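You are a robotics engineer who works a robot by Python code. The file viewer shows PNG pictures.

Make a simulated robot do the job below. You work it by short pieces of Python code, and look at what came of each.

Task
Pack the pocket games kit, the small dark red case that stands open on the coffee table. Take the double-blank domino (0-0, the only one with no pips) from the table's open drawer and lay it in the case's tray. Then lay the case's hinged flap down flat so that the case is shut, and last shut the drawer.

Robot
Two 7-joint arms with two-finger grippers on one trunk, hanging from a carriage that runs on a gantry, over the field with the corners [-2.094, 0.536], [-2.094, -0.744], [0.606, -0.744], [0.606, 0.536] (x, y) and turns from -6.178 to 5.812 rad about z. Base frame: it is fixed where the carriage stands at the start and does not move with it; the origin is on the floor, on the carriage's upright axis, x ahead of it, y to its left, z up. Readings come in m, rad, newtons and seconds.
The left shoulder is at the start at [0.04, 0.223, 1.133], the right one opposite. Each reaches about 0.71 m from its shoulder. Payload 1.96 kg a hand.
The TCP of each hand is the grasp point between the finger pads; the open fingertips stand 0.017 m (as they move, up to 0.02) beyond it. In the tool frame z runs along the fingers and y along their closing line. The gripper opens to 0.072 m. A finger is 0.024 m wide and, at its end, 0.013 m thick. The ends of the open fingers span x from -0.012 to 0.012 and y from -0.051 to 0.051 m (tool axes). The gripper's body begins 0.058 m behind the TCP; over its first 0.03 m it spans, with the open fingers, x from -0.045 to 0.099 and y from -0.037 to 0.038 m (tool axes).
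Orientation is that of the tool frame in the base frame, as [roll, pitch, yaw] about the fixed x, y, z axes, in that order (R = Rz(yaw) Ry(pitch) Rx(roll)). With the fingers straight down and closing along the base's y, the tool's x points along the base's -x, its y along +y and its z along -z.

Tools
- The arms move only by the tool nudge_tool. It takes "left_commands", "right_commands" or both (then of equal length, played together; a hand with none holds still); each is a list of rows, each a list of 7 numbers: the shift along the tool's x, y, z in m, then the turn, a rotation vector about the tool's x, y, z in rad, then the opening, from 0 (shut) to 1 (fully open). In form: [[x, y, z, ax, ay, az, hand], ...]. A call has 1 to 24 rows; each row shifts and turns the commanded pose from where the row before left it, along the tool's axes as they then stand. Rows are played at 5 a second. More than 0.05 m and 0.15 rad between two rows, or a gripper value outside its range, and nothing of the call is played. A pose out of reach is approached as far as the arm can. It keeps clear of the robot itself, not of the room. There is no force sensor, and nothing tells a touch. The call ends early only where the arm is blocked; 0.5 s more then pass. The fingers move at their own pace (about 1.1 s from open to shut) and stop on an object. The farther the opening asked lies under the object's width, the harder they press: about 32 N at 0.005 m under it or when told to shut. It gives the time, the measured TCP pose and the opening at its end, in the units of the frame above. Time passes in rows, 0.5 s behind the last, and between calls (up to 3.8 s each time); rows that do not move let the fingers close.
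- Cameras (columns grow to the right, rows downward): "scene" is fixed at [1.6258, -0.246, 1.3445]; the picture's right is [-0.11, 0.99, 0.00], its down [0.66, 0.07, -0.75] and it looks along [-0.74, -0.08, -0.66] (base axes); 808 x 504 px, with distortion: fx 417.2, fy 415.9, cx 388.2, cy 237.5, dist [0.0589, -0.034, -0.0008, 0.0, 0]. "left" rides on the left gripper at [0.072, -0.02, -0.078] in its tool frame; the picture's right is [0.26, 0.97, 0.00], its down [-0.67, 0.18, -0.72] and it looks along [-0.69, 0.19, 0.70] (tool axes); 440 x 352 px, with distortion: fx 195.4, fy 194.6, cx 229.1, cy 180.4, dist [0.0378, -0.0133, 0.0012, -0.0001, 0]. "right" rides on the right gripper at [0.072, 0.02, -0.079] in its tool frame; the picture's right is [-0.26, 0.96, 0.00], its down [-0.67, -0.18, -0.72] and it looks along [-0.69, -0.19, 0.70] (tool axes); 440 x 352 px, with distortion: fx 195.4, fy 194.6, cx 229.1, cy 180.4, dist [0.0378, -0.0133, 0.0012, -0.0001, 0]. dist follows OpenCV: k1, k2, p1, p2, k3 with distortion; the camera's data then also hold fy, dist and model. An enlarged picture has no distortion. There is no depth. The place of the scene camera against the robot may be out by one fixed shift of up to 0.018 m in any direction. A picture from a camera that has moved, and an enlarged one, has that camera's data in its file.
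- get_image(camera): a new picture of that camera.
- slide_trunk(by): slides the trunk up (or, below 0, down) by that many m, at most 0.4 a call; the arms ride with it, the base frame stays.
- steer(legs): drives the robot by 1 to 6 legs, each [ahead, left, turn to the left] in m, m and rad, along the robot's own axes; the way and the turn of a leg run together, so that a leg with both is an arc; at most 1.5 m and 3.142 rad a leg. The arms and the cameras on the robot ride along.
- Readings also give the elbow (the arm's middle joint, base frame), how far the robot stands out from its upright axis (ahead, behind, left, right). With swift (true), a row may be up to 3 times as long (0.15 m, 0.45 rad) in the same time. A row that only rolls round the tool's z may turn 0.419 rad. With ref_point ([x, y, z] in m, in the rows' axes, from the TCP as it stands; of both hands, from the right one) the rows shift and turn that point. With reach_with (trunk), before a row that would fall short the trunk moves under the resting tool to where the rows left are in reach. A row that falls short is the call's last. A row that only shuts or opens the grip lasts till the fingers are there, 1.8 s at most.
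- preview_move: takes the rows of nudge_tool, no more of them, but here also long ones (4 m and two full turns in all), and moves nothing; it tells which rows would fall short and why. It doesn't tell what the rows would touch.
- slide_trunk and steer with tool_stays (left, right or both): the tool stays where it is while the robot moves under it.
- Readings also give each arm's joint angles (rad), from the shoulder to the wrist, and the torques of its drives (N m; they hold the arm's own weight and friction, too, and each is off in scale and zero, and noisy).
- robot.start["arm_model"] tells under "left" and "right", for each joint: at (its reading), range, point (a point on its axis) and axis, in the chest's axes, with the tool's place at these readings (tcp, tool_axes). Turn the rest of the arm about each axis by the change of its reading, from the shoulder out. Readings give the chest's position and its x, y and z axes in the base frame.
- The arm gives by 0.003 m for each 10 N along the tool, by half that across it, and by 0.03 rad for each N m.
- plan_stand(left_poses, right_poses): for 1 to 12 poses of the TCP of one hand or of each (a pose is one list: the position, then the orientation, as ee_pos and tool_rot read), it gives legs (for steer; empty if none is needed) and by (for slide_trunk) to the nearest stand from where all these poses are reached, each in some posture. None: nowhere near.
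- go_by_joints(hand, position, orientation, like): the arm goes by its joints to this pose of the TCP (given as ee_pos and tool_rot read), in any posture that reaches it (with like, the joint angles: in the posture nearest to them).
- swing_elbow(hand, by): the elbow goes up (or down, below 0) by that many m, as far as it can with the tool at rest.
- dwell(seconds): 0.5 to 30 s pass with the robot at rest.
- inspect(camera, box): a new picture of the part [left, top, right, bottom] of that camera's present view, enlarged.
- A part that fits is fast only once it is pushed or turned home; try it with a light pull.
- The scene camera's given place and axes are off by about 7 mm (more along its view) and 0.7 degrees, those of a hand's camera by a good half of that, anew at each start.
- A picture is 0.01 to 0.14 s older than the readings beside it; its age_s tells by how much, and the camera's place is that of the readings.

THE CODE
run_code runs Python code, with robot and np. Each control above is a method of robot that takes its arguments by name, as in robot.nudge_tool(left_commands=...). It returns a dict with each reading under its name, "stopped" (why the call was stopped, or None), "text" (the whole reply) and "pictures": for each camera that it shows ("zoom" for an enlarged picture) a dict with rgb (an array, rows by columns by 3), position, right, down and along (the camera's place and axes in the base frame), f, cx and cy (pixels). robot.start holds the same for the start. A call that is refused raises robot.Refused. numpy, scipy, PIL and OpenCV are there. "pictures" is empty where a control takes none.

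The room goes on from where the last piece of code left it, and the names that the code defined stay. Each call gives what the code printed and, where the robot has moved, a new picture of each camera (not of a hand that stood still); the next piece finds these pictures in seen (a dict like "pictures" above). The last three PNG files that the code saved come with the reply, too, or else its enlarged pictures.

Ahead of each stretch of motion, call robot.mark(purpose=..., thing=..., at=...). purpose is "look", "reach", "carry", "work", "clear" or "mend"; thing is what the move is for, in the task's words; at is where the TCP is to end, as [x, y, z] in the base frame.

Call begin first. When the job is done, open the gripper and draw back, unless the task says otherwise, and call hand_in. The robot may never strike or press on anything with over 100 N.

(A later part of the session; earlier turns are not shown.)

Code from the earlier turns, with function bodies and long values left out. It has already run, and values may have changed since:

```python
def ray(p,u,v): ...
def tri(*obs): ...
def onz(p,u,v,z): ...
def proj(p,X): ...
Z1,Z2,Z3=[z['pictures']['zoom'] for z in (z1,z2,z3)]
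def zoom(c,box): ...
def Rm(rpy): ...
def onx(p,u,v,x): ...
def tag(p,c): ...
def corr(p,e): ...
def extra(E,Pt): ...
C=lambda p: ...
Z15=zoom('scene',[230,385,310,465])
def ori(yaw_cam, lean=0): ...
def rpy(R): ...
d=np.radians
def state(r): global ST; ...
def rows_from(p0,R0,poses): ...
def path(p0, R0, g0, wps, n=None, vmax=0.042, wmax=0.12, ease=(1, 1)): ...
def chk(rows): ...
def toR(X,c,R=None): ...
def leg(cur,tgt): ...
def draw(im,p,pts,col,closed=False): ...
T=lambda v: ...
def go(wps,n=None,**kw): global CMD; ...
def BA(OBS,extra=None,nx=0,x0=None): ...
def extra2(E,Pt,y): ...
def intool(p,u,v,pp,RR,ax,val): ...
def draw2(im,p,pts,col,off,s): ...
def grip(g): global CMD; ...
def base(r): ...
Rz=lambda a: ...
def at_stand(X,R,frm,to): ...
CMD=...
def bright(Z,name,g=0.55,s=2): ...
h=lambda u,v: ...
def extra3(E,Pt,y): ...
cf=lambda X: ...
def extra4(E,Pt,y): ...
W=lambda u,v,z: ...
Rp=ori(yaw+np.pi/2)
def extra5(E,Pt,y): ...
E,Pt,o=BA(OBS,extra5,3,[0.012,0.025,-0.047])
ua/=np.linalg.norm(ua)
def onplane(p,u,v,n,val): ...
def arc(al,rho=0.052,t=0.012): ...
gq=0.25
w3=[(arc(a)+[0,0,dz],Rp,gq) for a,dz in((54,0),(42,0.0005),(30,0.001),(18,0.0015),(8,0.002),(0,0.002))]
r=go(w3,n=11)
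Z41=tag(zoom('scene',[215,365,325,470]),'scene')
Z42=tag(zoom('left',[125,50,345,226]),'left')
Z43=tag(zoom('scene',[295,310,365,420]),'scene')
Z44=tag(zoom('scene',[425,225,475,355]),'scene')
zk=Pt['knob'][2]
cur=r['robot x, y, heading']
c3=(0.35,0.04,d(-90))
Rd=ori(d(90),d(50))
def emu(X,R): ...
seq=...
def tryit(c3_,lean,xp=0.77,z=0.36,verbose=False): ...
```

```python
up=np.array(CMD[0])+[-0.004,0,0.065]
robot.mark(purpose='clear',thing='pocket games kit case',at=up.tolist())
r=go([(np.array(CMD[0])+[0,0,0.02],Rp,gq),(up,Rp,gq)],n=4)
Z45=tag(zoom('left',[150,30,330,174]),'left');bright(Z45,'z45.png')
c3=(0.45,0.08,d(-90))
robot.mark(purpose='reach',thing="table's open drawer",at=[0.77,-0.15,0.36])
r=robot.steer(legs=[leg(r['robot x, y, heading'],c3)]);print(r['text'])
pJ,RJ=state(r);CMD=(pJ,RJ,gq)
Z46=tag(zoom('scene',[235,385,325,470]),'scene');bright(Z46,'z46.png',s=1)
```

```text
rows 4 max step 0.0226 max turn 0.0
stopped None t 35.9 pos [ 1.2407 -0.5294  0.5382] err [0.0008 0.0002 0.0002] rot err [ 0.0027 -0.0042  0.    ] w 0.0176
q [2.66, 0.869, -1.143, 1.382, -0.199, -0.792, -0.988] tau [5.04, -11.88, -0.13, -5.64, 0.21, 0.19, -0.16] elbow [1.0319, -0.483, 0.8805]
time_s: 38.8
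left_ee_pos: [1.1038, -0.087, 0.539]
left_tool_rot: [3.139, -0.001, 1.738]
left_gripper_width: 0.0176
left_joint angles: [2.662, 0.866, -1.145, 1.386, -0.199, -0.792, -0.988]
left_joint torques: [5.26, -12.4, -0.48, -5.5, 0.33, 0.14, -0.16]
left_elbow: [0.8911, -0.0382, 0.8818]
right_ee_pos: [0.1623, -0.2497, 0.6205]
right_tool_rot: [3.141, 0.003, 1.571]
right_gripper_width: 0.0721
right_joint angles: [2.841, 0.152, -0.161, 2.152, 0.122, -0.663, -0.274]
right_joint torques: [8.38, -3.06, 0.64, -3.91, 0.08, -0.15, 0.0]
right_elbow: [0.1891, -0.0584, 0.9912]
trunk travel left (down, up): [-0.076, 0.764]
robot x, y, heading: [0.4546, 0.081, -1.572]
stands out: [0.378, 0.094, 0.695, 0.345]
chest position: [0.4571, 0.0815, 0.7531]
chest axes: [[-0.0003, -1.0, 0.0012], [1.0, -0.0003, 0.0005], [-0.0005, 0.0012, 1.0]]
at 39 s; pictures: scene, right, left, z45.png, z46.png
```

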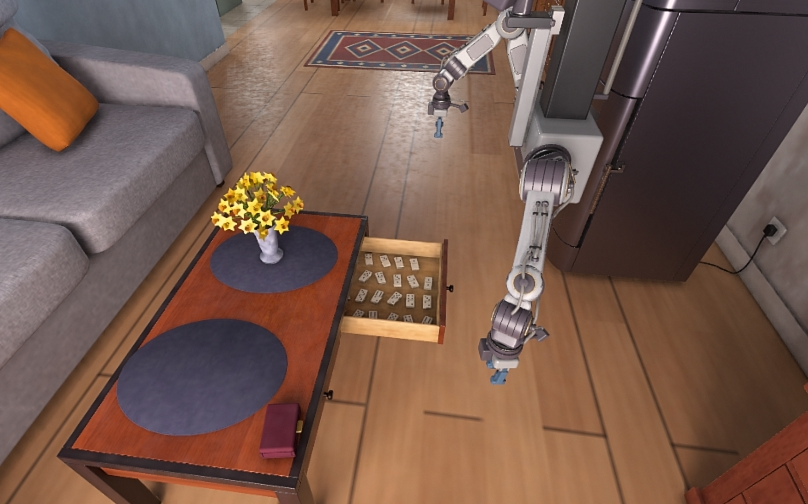

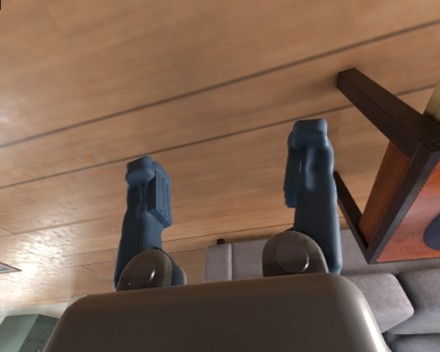

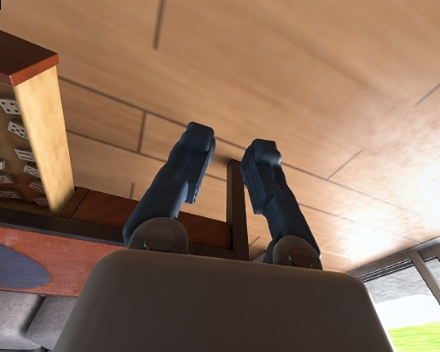

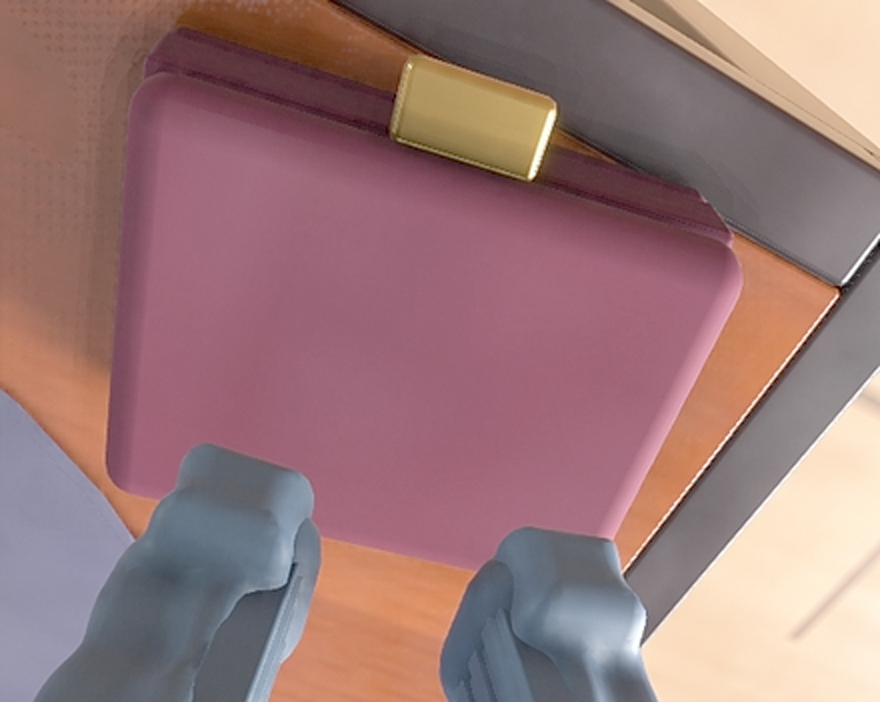

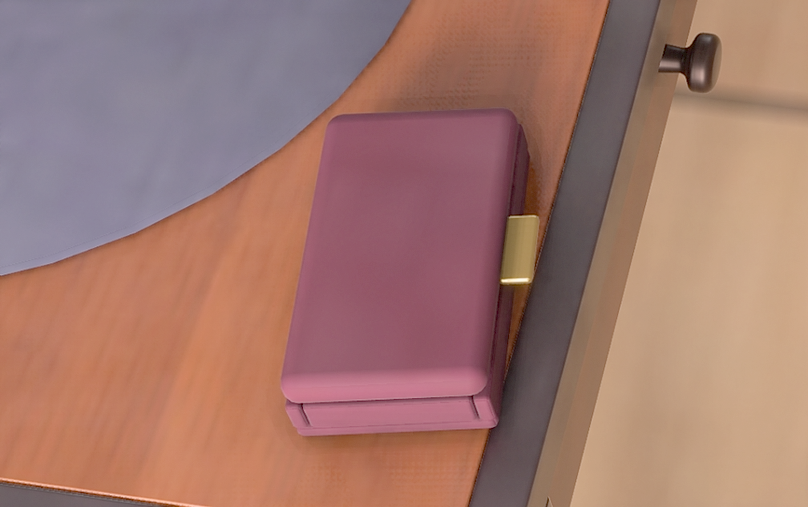

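```python
print('latch pressed vs free',onplane(Z41,555,325,ua,0.0115),onplane(Z46,529,283,ua,0.0115))
Rd=ori(d(90),d(35));xp=0.77;zp=0.358
w1=[([0.87,-0.115,0.40],ori(d(92),d(26)),gq),([0.78,-0.135,0.362],Rd,gq),([xp,-0.157,zp],Rd,gq)]
w2=[([xp,-0.455,zp],Rd,gq)]
ps=path(*CMD,w1)
ps2=[([xp,y,zp],Rd,gq) for y in(-0.25,-0.35,-0.47)]
pv=robot.preview_move(left_commands=rows_from(CMD[0],CMD[1],ps+ps2))['text'];print(pv)
if 'every row' in pv:
    r=go(w1)
    Z47=tag(zoom('scene',[410,250,510,340]),'scene');bright(Z47,'z47.png',s=1,g=0.8)
    if r['stopped'] is None:
        robot.mark(purpose='work',thing="table's open drawer",at=[xp,-0.466,zp])
        n=19;wt=np.array([0.25,0.35,0.5,0.7,0.9]+[1]*9+[0.9,0.75,0.55,0.35,0.2]);ys=-0.157+(-0.455+0.157)*np.cumsum(wt)/wt.sum()
        ps=[(np.array([xp,y,zp]),Rd,gq) for y in ys];rows=rows_from(CMD[0],CMD[1],ps);chk(rows)
        r=robot.nudge_tool(left_commands=rows);CMD=ps[-1];print(r['text'])
        Z48=tag(zoom('scene',[320,220,410,340]),'scene');bright(Z48,'z48.png',s=1,g=0.7)
```

```text
latch pressed vs free [0.0115 0.0456 0.4476] [0.0115 0.0447 0.4468]
every row is in reach
rows 12 max step 0.0438 max turn 0.069
stopped None t 41.7 pos [ 0.7693 -0.1555  0.3577] err [-0.0007  0.0015 -0.0003] rot err [-0.0001  0.0021  0.0007] w 0.0176
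q [2.585, 1.768, -0.67, 2.211, -0.356, 0.686, -1.962] tau [3.65, -7.43, 3.09, 2.68, -0.68, -0.02, -0.14] elbow [0.9309, 0.062, 0.6841]
rows 19 max step 0.0206 max turn 0.0
time_s: 44.3
left_ee_pos: [0.7698, -0.3006, 0.3572]
left_tool_rot: [-3.139, 0.618, 1.57]
left_gripper_width: 0.0176
left_joint angles: [2.958, 2.555, 0.01, 1.82, 0.625, 0.829, -2.215]
left_joint torques: [6.15, -5.46, 4.02, 4.47, -0.62, -0.04, -0.22]
left_elbow: [0.8237, 0.0558, 0.5369]
left hand out of reach, approached as far as the arm can: row 10 (row 10: joint 1, 2 at its end (1 is at the shoulder); short by 0.011 m and 0.0 rad)
right_ee_pos: [0.1612, -0.2472, 0.6198]
right_tool_rot: [3.141, 0.002, 1.571]
right_gripper_width: 0.0721
right_joint angles: [2.84, 0.152, -0.161, 2.154, 0.122, -0.661, -0.274]
right_joint torques: [8.84, -2.39, 0.52, -3.96, 0.02, -0.1, -0.04]
right_elbow: [0.1896, -0.0563, 0.9922]
left joints allow a turn about the tool's z of: [0.698, -5.236]
trunk travel left (down, up): [-0.076, 0.764]
robot x, y, heading: [0.4544, 0.0815, -1.572]
stands out: [0.406, 0.094, 0.432, 0.345]
chest position: [0.4551, 0.0843, 0.7531]
chest axes: [[-0.0003, -1.0, 0.0], [1.0, -0.0003, 0.0003], [-0.0003, 0.0, 1.0]]
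at 44 s; pictures: scene, left, z47.png, z48.png
```

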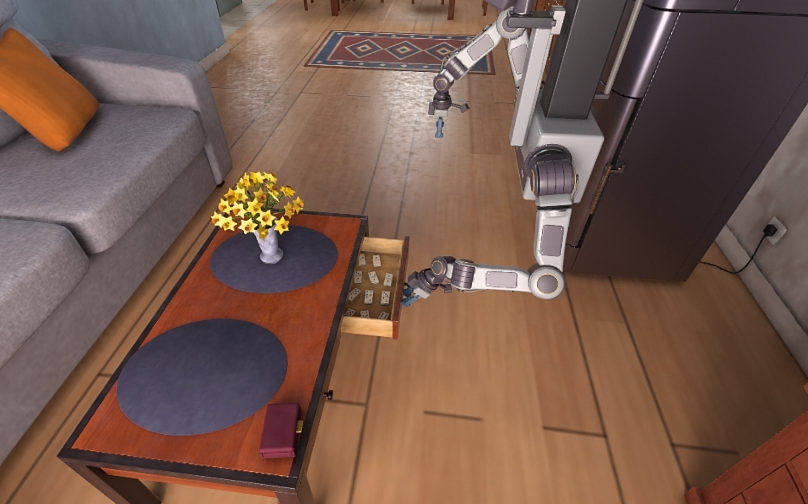

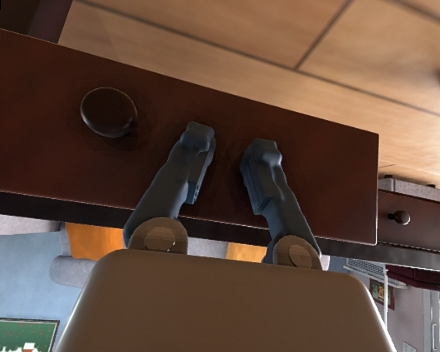

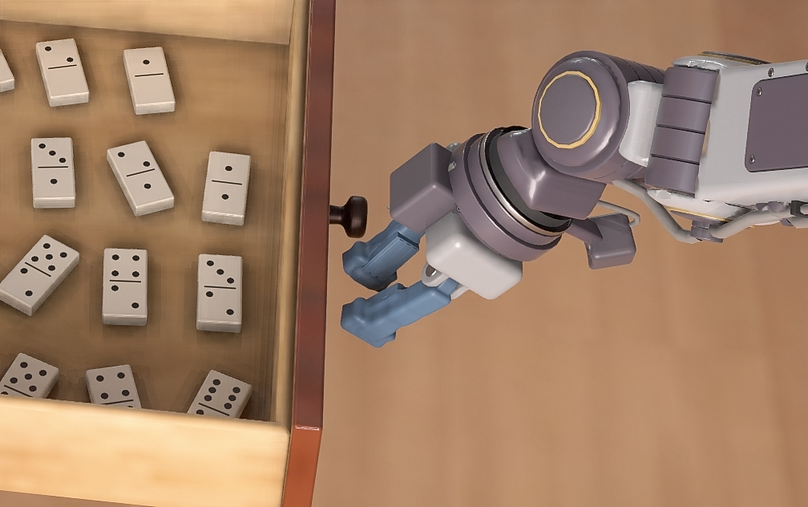

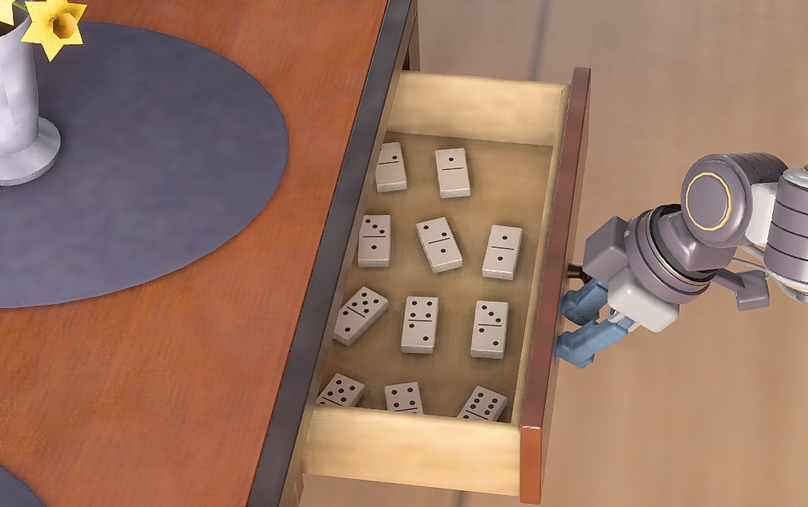

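```python
pK,RK=state(r)
for dx,dy in((0,0.19),(0,0.21),(-0.06,0.19),(0.06,0.19)):
    # base moves by (-dx,-dy) under the tool, then the push of 0.17
    seq=[pK+np.array([dx,dy,0])*s for s in(0.25,0.5,0.75,1)]+[pK+[dx,dy-0.17*s,0] for s in np.linspace(0.1,1,10)]
    print(dx,dy,robot.preview_move(left_commands=rows_from(pK,RK,[(a,RK,gq) for a in seq]))['text'][:200])
```

```text
0 0.19 every row is in reach
0 0.21 every row is in reach
-0.06 0.19 every row is in reach
0.06 0.19 every row is in reach
at 44 s; pictures: scene
```

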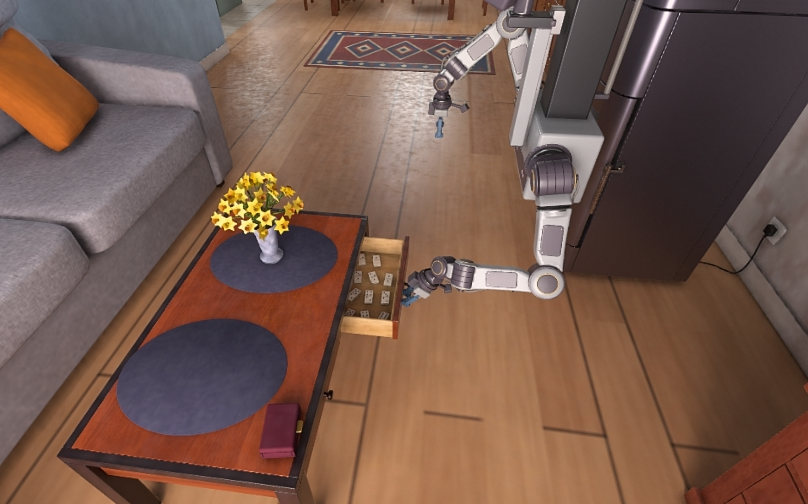

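```python
robot.mark(purpose='work',thing="table's open drawer",at=[xp,-0.466,zp])
r=robot.steer(legs=[[0.21,0,0]],tool_stays='left');print(r['text'])
pL,RL=state(r);CMD=(pL,RL,gq)
wt=np.array([0.35,0.6,0.85,1,1,1,1,0.85,0.6,0.35]);ys=pL[1]+(-0.452-pL[1])*np.cumsum(wt)/wt.sum()
ps=[(np.array([xp,y,zp]),Rd,gq) for y in ys];rows=rows_from(pL,RL,ps);chk(rows)
pv=robot.preview_move(left_commands=rows_from(pL,RL,ps+[(np.array([xp,-0.472,zp]),Rd,gq)]))['text'];print(pv)
if r['stopped'] is None and 'every row' in pv:
    r=robot.nudge_tool(left_commands=rows);CMD=ps[-1];print(r['text'])
    Z49=tag(zoom('scene',[310,220,400,340]),'scene');bright(Z49,'z49.png',s=1,g=0.7)
    Z50=tag(zoom('left',[330,120,440,270]),'left');bright(Z50,'z50.png')
```

```text
time_s: 49.1
left_ee_pos: [0.771, -0.2988, 0.3572]
left_tool_rot: [-3.139, 0.618, 1.572]
left_gripper_width: 0.0176
left_joint angles: [1.95, 2.566, 0.194, 2.285, 0.072, 0.513, -2.503]
left_joint torques: [-2.03, -2.11, 2.73, 3.97, -0.5, -0.23, -0.19]
left_elbow: [0.8229, 0.0245, 0.6476]
right_ee_pos: [0.1613, -0.4537, 0.6198]
right_tool_rot: [3.141, 0.002, 1.571]
right_gripper_width: 0.0721
right_joint angles: [2.843, 0.152, -0.161, 2.152, 0.122, -0.667, -0.274]
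right_joint torques: [9.03, -2.7, 0.62, -3.65, 0.0, 0.0, -0.03]
right_elbow: [0.1867, -0.2663, 0.9885]
trunk travel left (down, up): [-0.075, 0.765]
robot x, y, heading: [0.4568, -0.1253, -1.569]
stands out: [0.376, 0.221, 0.437, 0.346]
chest position: [0.4554, -0.1237, 0.7523]
chest axes: [[-0.0002, -1.0, -0.0002], [1.0, -0.0002, -0.0001], [0.0001, -0.0002, 1.0]]
rows 10 max step 0.0202 max turn 0.007
every row is in reach
time_s: 51.5
left_ee_pos: [0.7696, -0.4516, 0.3588]
left_tool_rot: [-3.139, 0.608, 1.571]
left_gripper_width: 0.0176
left_joint angles: [2.721, 2.258, -0.108, 2.025, 0.431, 0.756, -1.988]
left_joint torques: [6.07, -6.75, 5.33, 3.56, -0.96, -0.19, -0.14]
left_elbow: [0.8781, -0.1204, 0.5883]
right_ee_pos: [0.1613, -0.4538, 0.6199]
right_tool_rot: [3.141, 0.002, 1.571]
right_gripper_width: 0.0721
right_joint angles: [2.843, 0.152, -0.161, 2.152, 0.122, -0.667, -0.274]
right_joint torques: [8.71, -2.29, 0.53, -3.96, 0.0, -0.05, -0.02]
right_elbow: [0.1867, -0.2663, 0.9885]
left joints allow a turn about the tool's z of: [1.222, -5.236]
trunk travel left (down, up): [-0.075, 0.765]
robot x, y, heading: [0.4568, -0.1253, -1.569]
stands out: [0.376, 0.094, 0.495, 0.346]
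chest position: [0.4554, -0.1237, 0.7523]
chest axes: [[-0.0002, -1.0, -0.0003], [1.0, -0.0002, -0.0001], [0.0001, -0.0003, 1.0]]
at 51 s; pictures: scene, right, left, z49.png, z50.png
```

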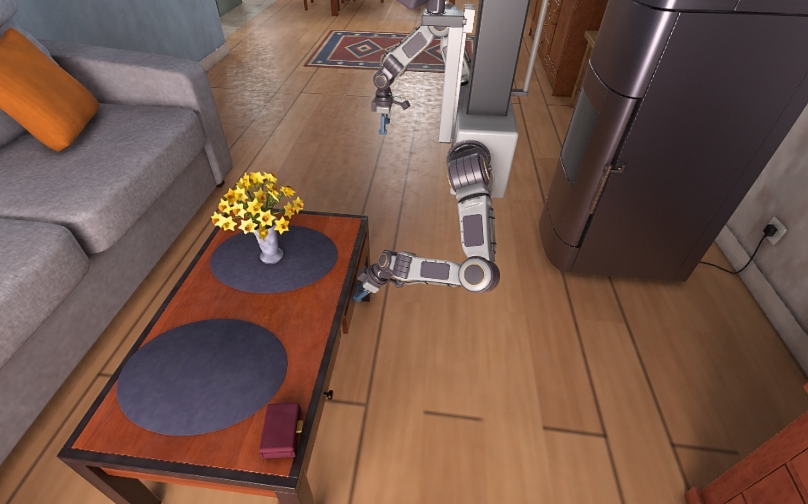

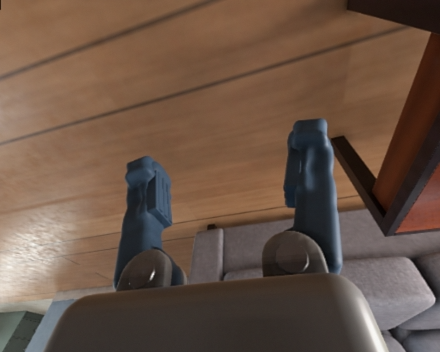

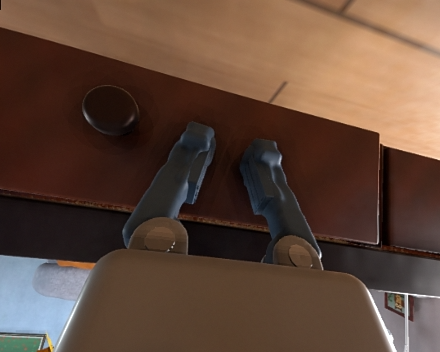

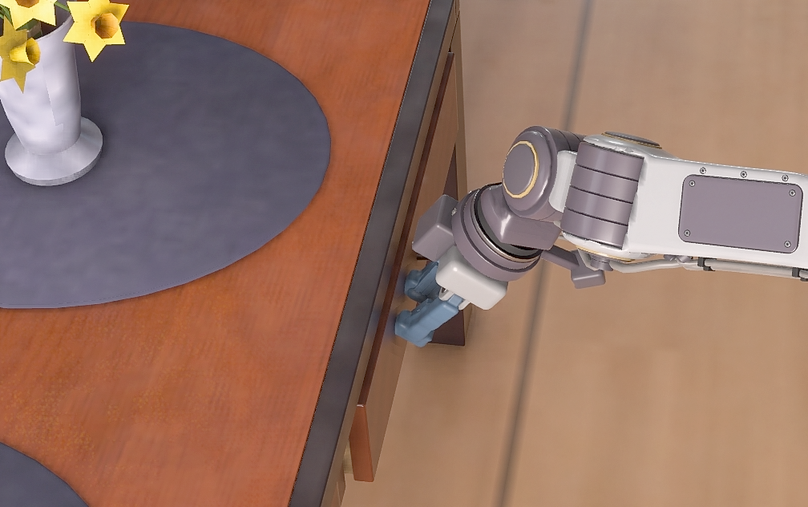

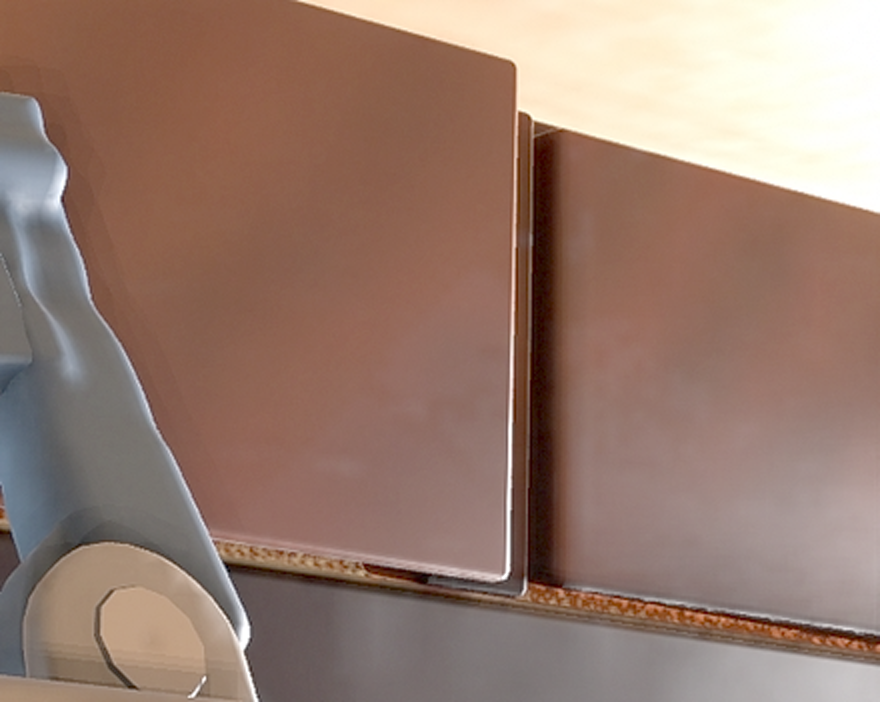

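```python
pM,RM=state(r)
def ony(p,u,v,y):
    o_,d_=ray(C(p),u,v);return o_+d_*(y-o_[1])/d_[1]
for nm,uv in(('this bottom',(300,0)),('this bottom',(514,62)),('nb bottom',(565,129)),('nb bottom',(879,212))): print(nm,onz(C(Z50),*h(*uv),0.299))
print('this top',onx(C(Z50),*h(508,578),0.890),'bottom',onx(C(Z50),*h(516,63),0.890))
print('scene: top outer corner',onz(C(Z49),366,405,0.384),'bottom',onx(C(Z49),374,481,0.890))
print('table edge',[onz(C(Z49),u,v,0.4165) for u,v in((322,506),(440,60))])
```

```text
this bottom [ 0.8448 -0.4725  0.299 ]
this bottom [ 0.8881 -0.4728  0.299 ]
nb bottom [ 0.9189 -0.4889  0.299 ]
nb bottom [ 1.0007 -0.4882  0.299 ]
this top [ 0.89   -0.4737  0.3859] bottom [ 0.89   -0.4741  0.2982]
scene: top outer corner [ 0.8899 -0.4694  0.384 ] bottom [ 0.89   -0.4697  0.2978]
table edge [array([ 0.995 , -0.4733,  0.4165]), array([ 0.5677, -0.4731,  0.4165])]
at 51 s; pictures: none, as the robot has not moved
```

```python
r=go([([xp,-0.4695,zp],Rd,gq)],n=4)
Z51=tag(zoom('left',[330,120,440,270]),'left');bright(Z51,'z51.png')
Z52=tag(zoom('scene',[310,220,400,340]),'scene');bright(Z52,'z52.png',s=1,g=0.7)
```

```text
rows 4 max step 0.0061 max turn 0.0
stopped None t 52.6 pos [ 0.7703 -0.4677  0.3586] err [0.0003 0.0018 0.0006] rot err [ 0.0029  0.0021 -0.0013] w 0.0176
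q [2.812, 2.295, -0.122, 1.974, 0.497, 0.768, -1.984] tau [7.56, -6.22, 5.72, 4.17, -1.13, -0.22, -0.11] elbow [0.8704, -0.1326, 0.5766]
at 53 s; pictures: scene, left, z51.png, z52.png
```

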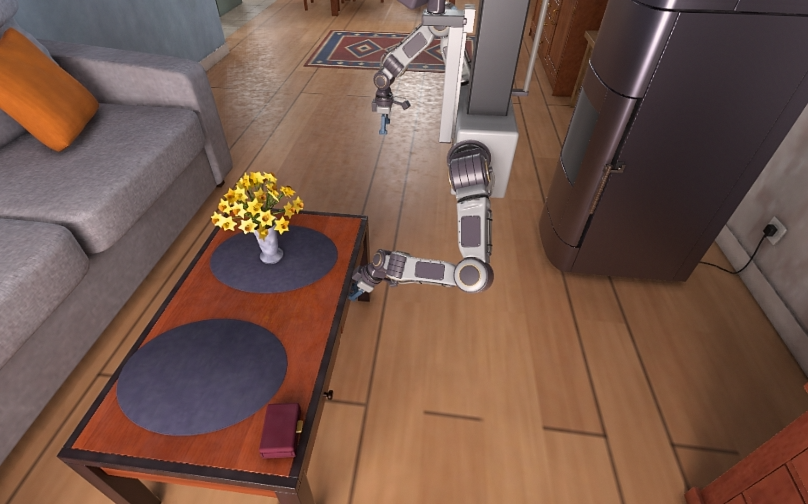

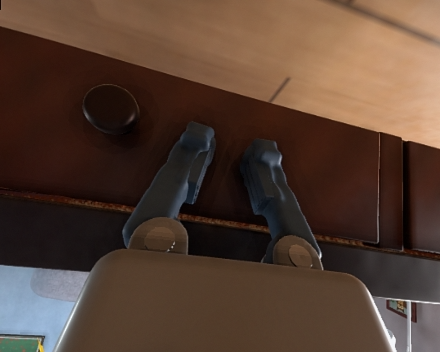

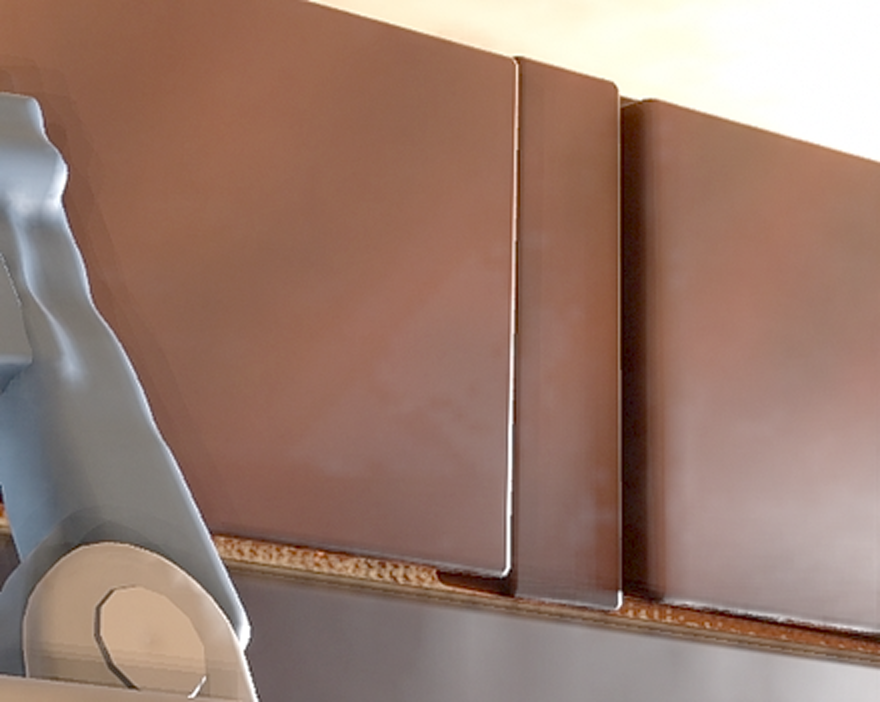

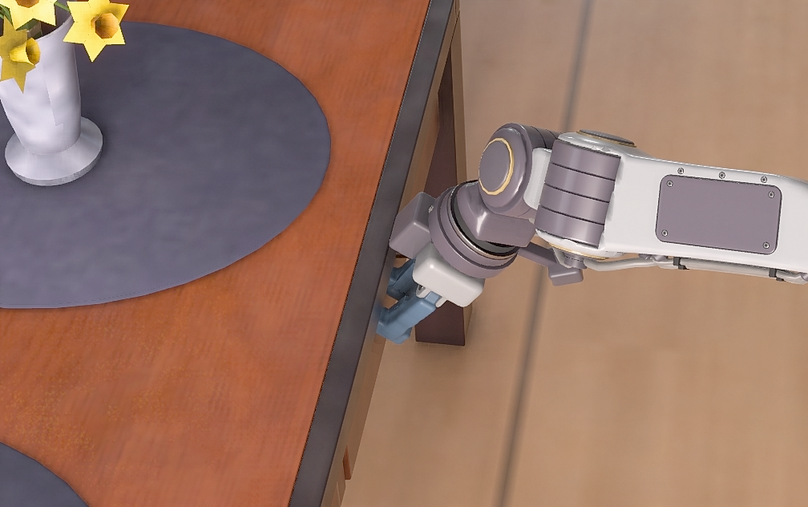

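```python
m=[onz(C(Z51),*h(*uv),0.299) for uv in((310,0),(512,58),(660,100),(879,163))];print(m)
gap=(m[0][1]+m[1][1]-m[2][1]-m[3][1])/2;print('proud of neighbour by',gap)
if gap<0.0015:
    end=[xp+0.02,-0.34,0.42]
    wps=[([xp+0.003,-0.42,0.368],Rd,0.35),(end,ori(d(90),d(28)),1.0)]
    ps=path(*CMD,wps,n=7)
    pv=robot.preview_move(left_commands=rows_from(CMD[0],CMD[1],ps))['text'];print(pv)
    if 'every row' in pv:
        robot.mark(purpose='clear',thing="table's drawer",at=end)
        r=go(wps,n=7)
        Z53=tag(zoom('scene',[200,160,420,490]),'scene');bright(Z53,'z53.png',s=1,g=0.8)
        Z54=tag(zoom('scene',[235,385,325,470]),'scene');bright(Z54,'z54.png',s=1)
        print('case picture change',np.abs(Z54['rgb'].astype(float)-Z46['rgb']).mean())
```

```text
[array([ 0.8466, -0.4871,  0.299 ]), array([ 0.887 , -0.4872,  0.299 ]), array([ 0.9192, -0.4872,  0.299 ]), array([ 0.9722, -0.4873,  0.299 ])]
proud of neighbour by 4.691837762949014e-05
every row is in reach
rows 7 max step 0.03 max turn 0.037
stopped None t 54.6 pos [ 0.7905 -0.3402  0.421 ] err [ 0.0005 -0.0002  0.001 ] rot err [-0.0033 -0.0023 -0.0016] w 0.0721
q [1.895, 2.159, 0.59, 2.456, 0.593, 0.689, -1.705] tau [0.61, -2.72, 4.31, 2.92, -0.56, 0.23, -0.17] elbow [0.9001, -0.0475, 0.6848]
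case picture change 0.9128675441508648
at 55 s; pictures: scene, left, z53.png, z54.png
```

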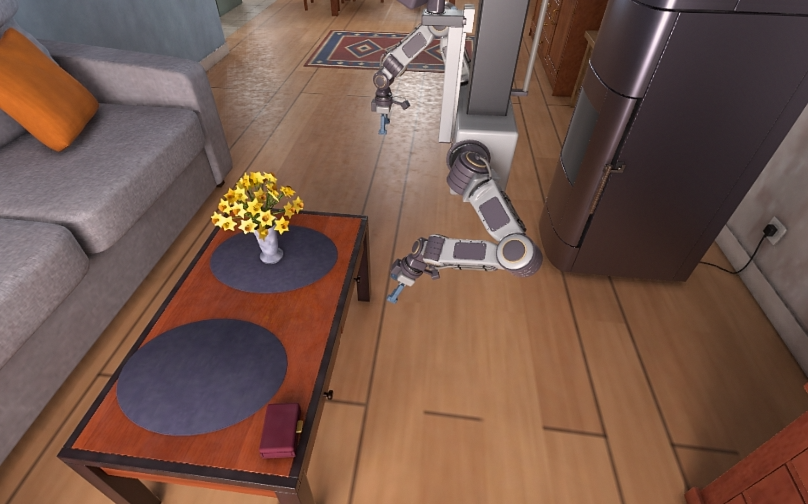

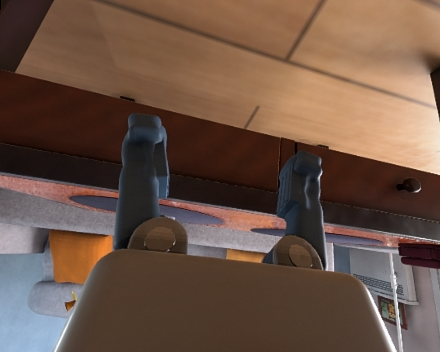

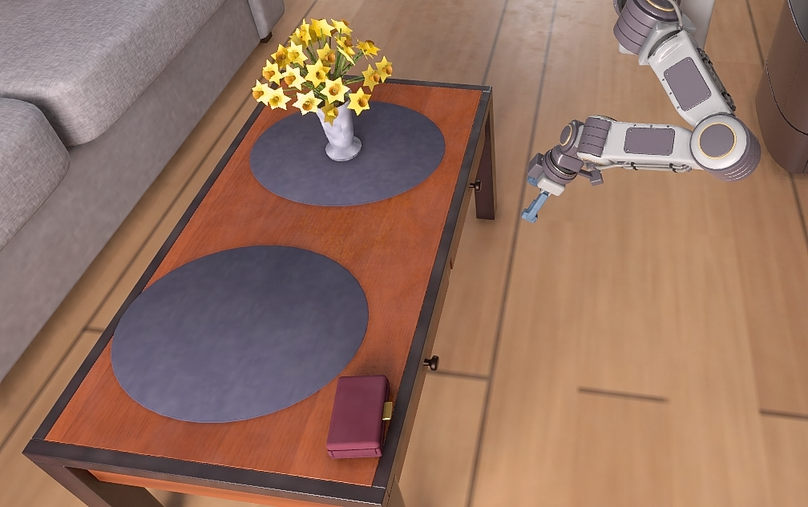

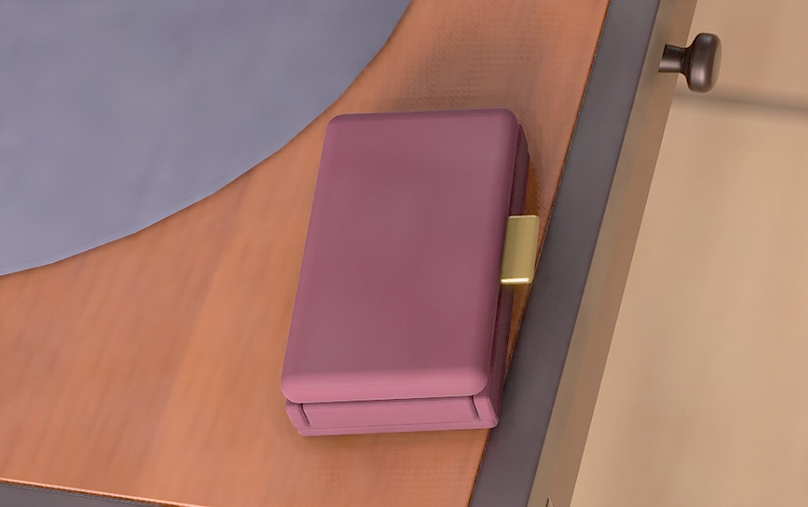

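Request:
hand_in()

```text
Handed in.
```

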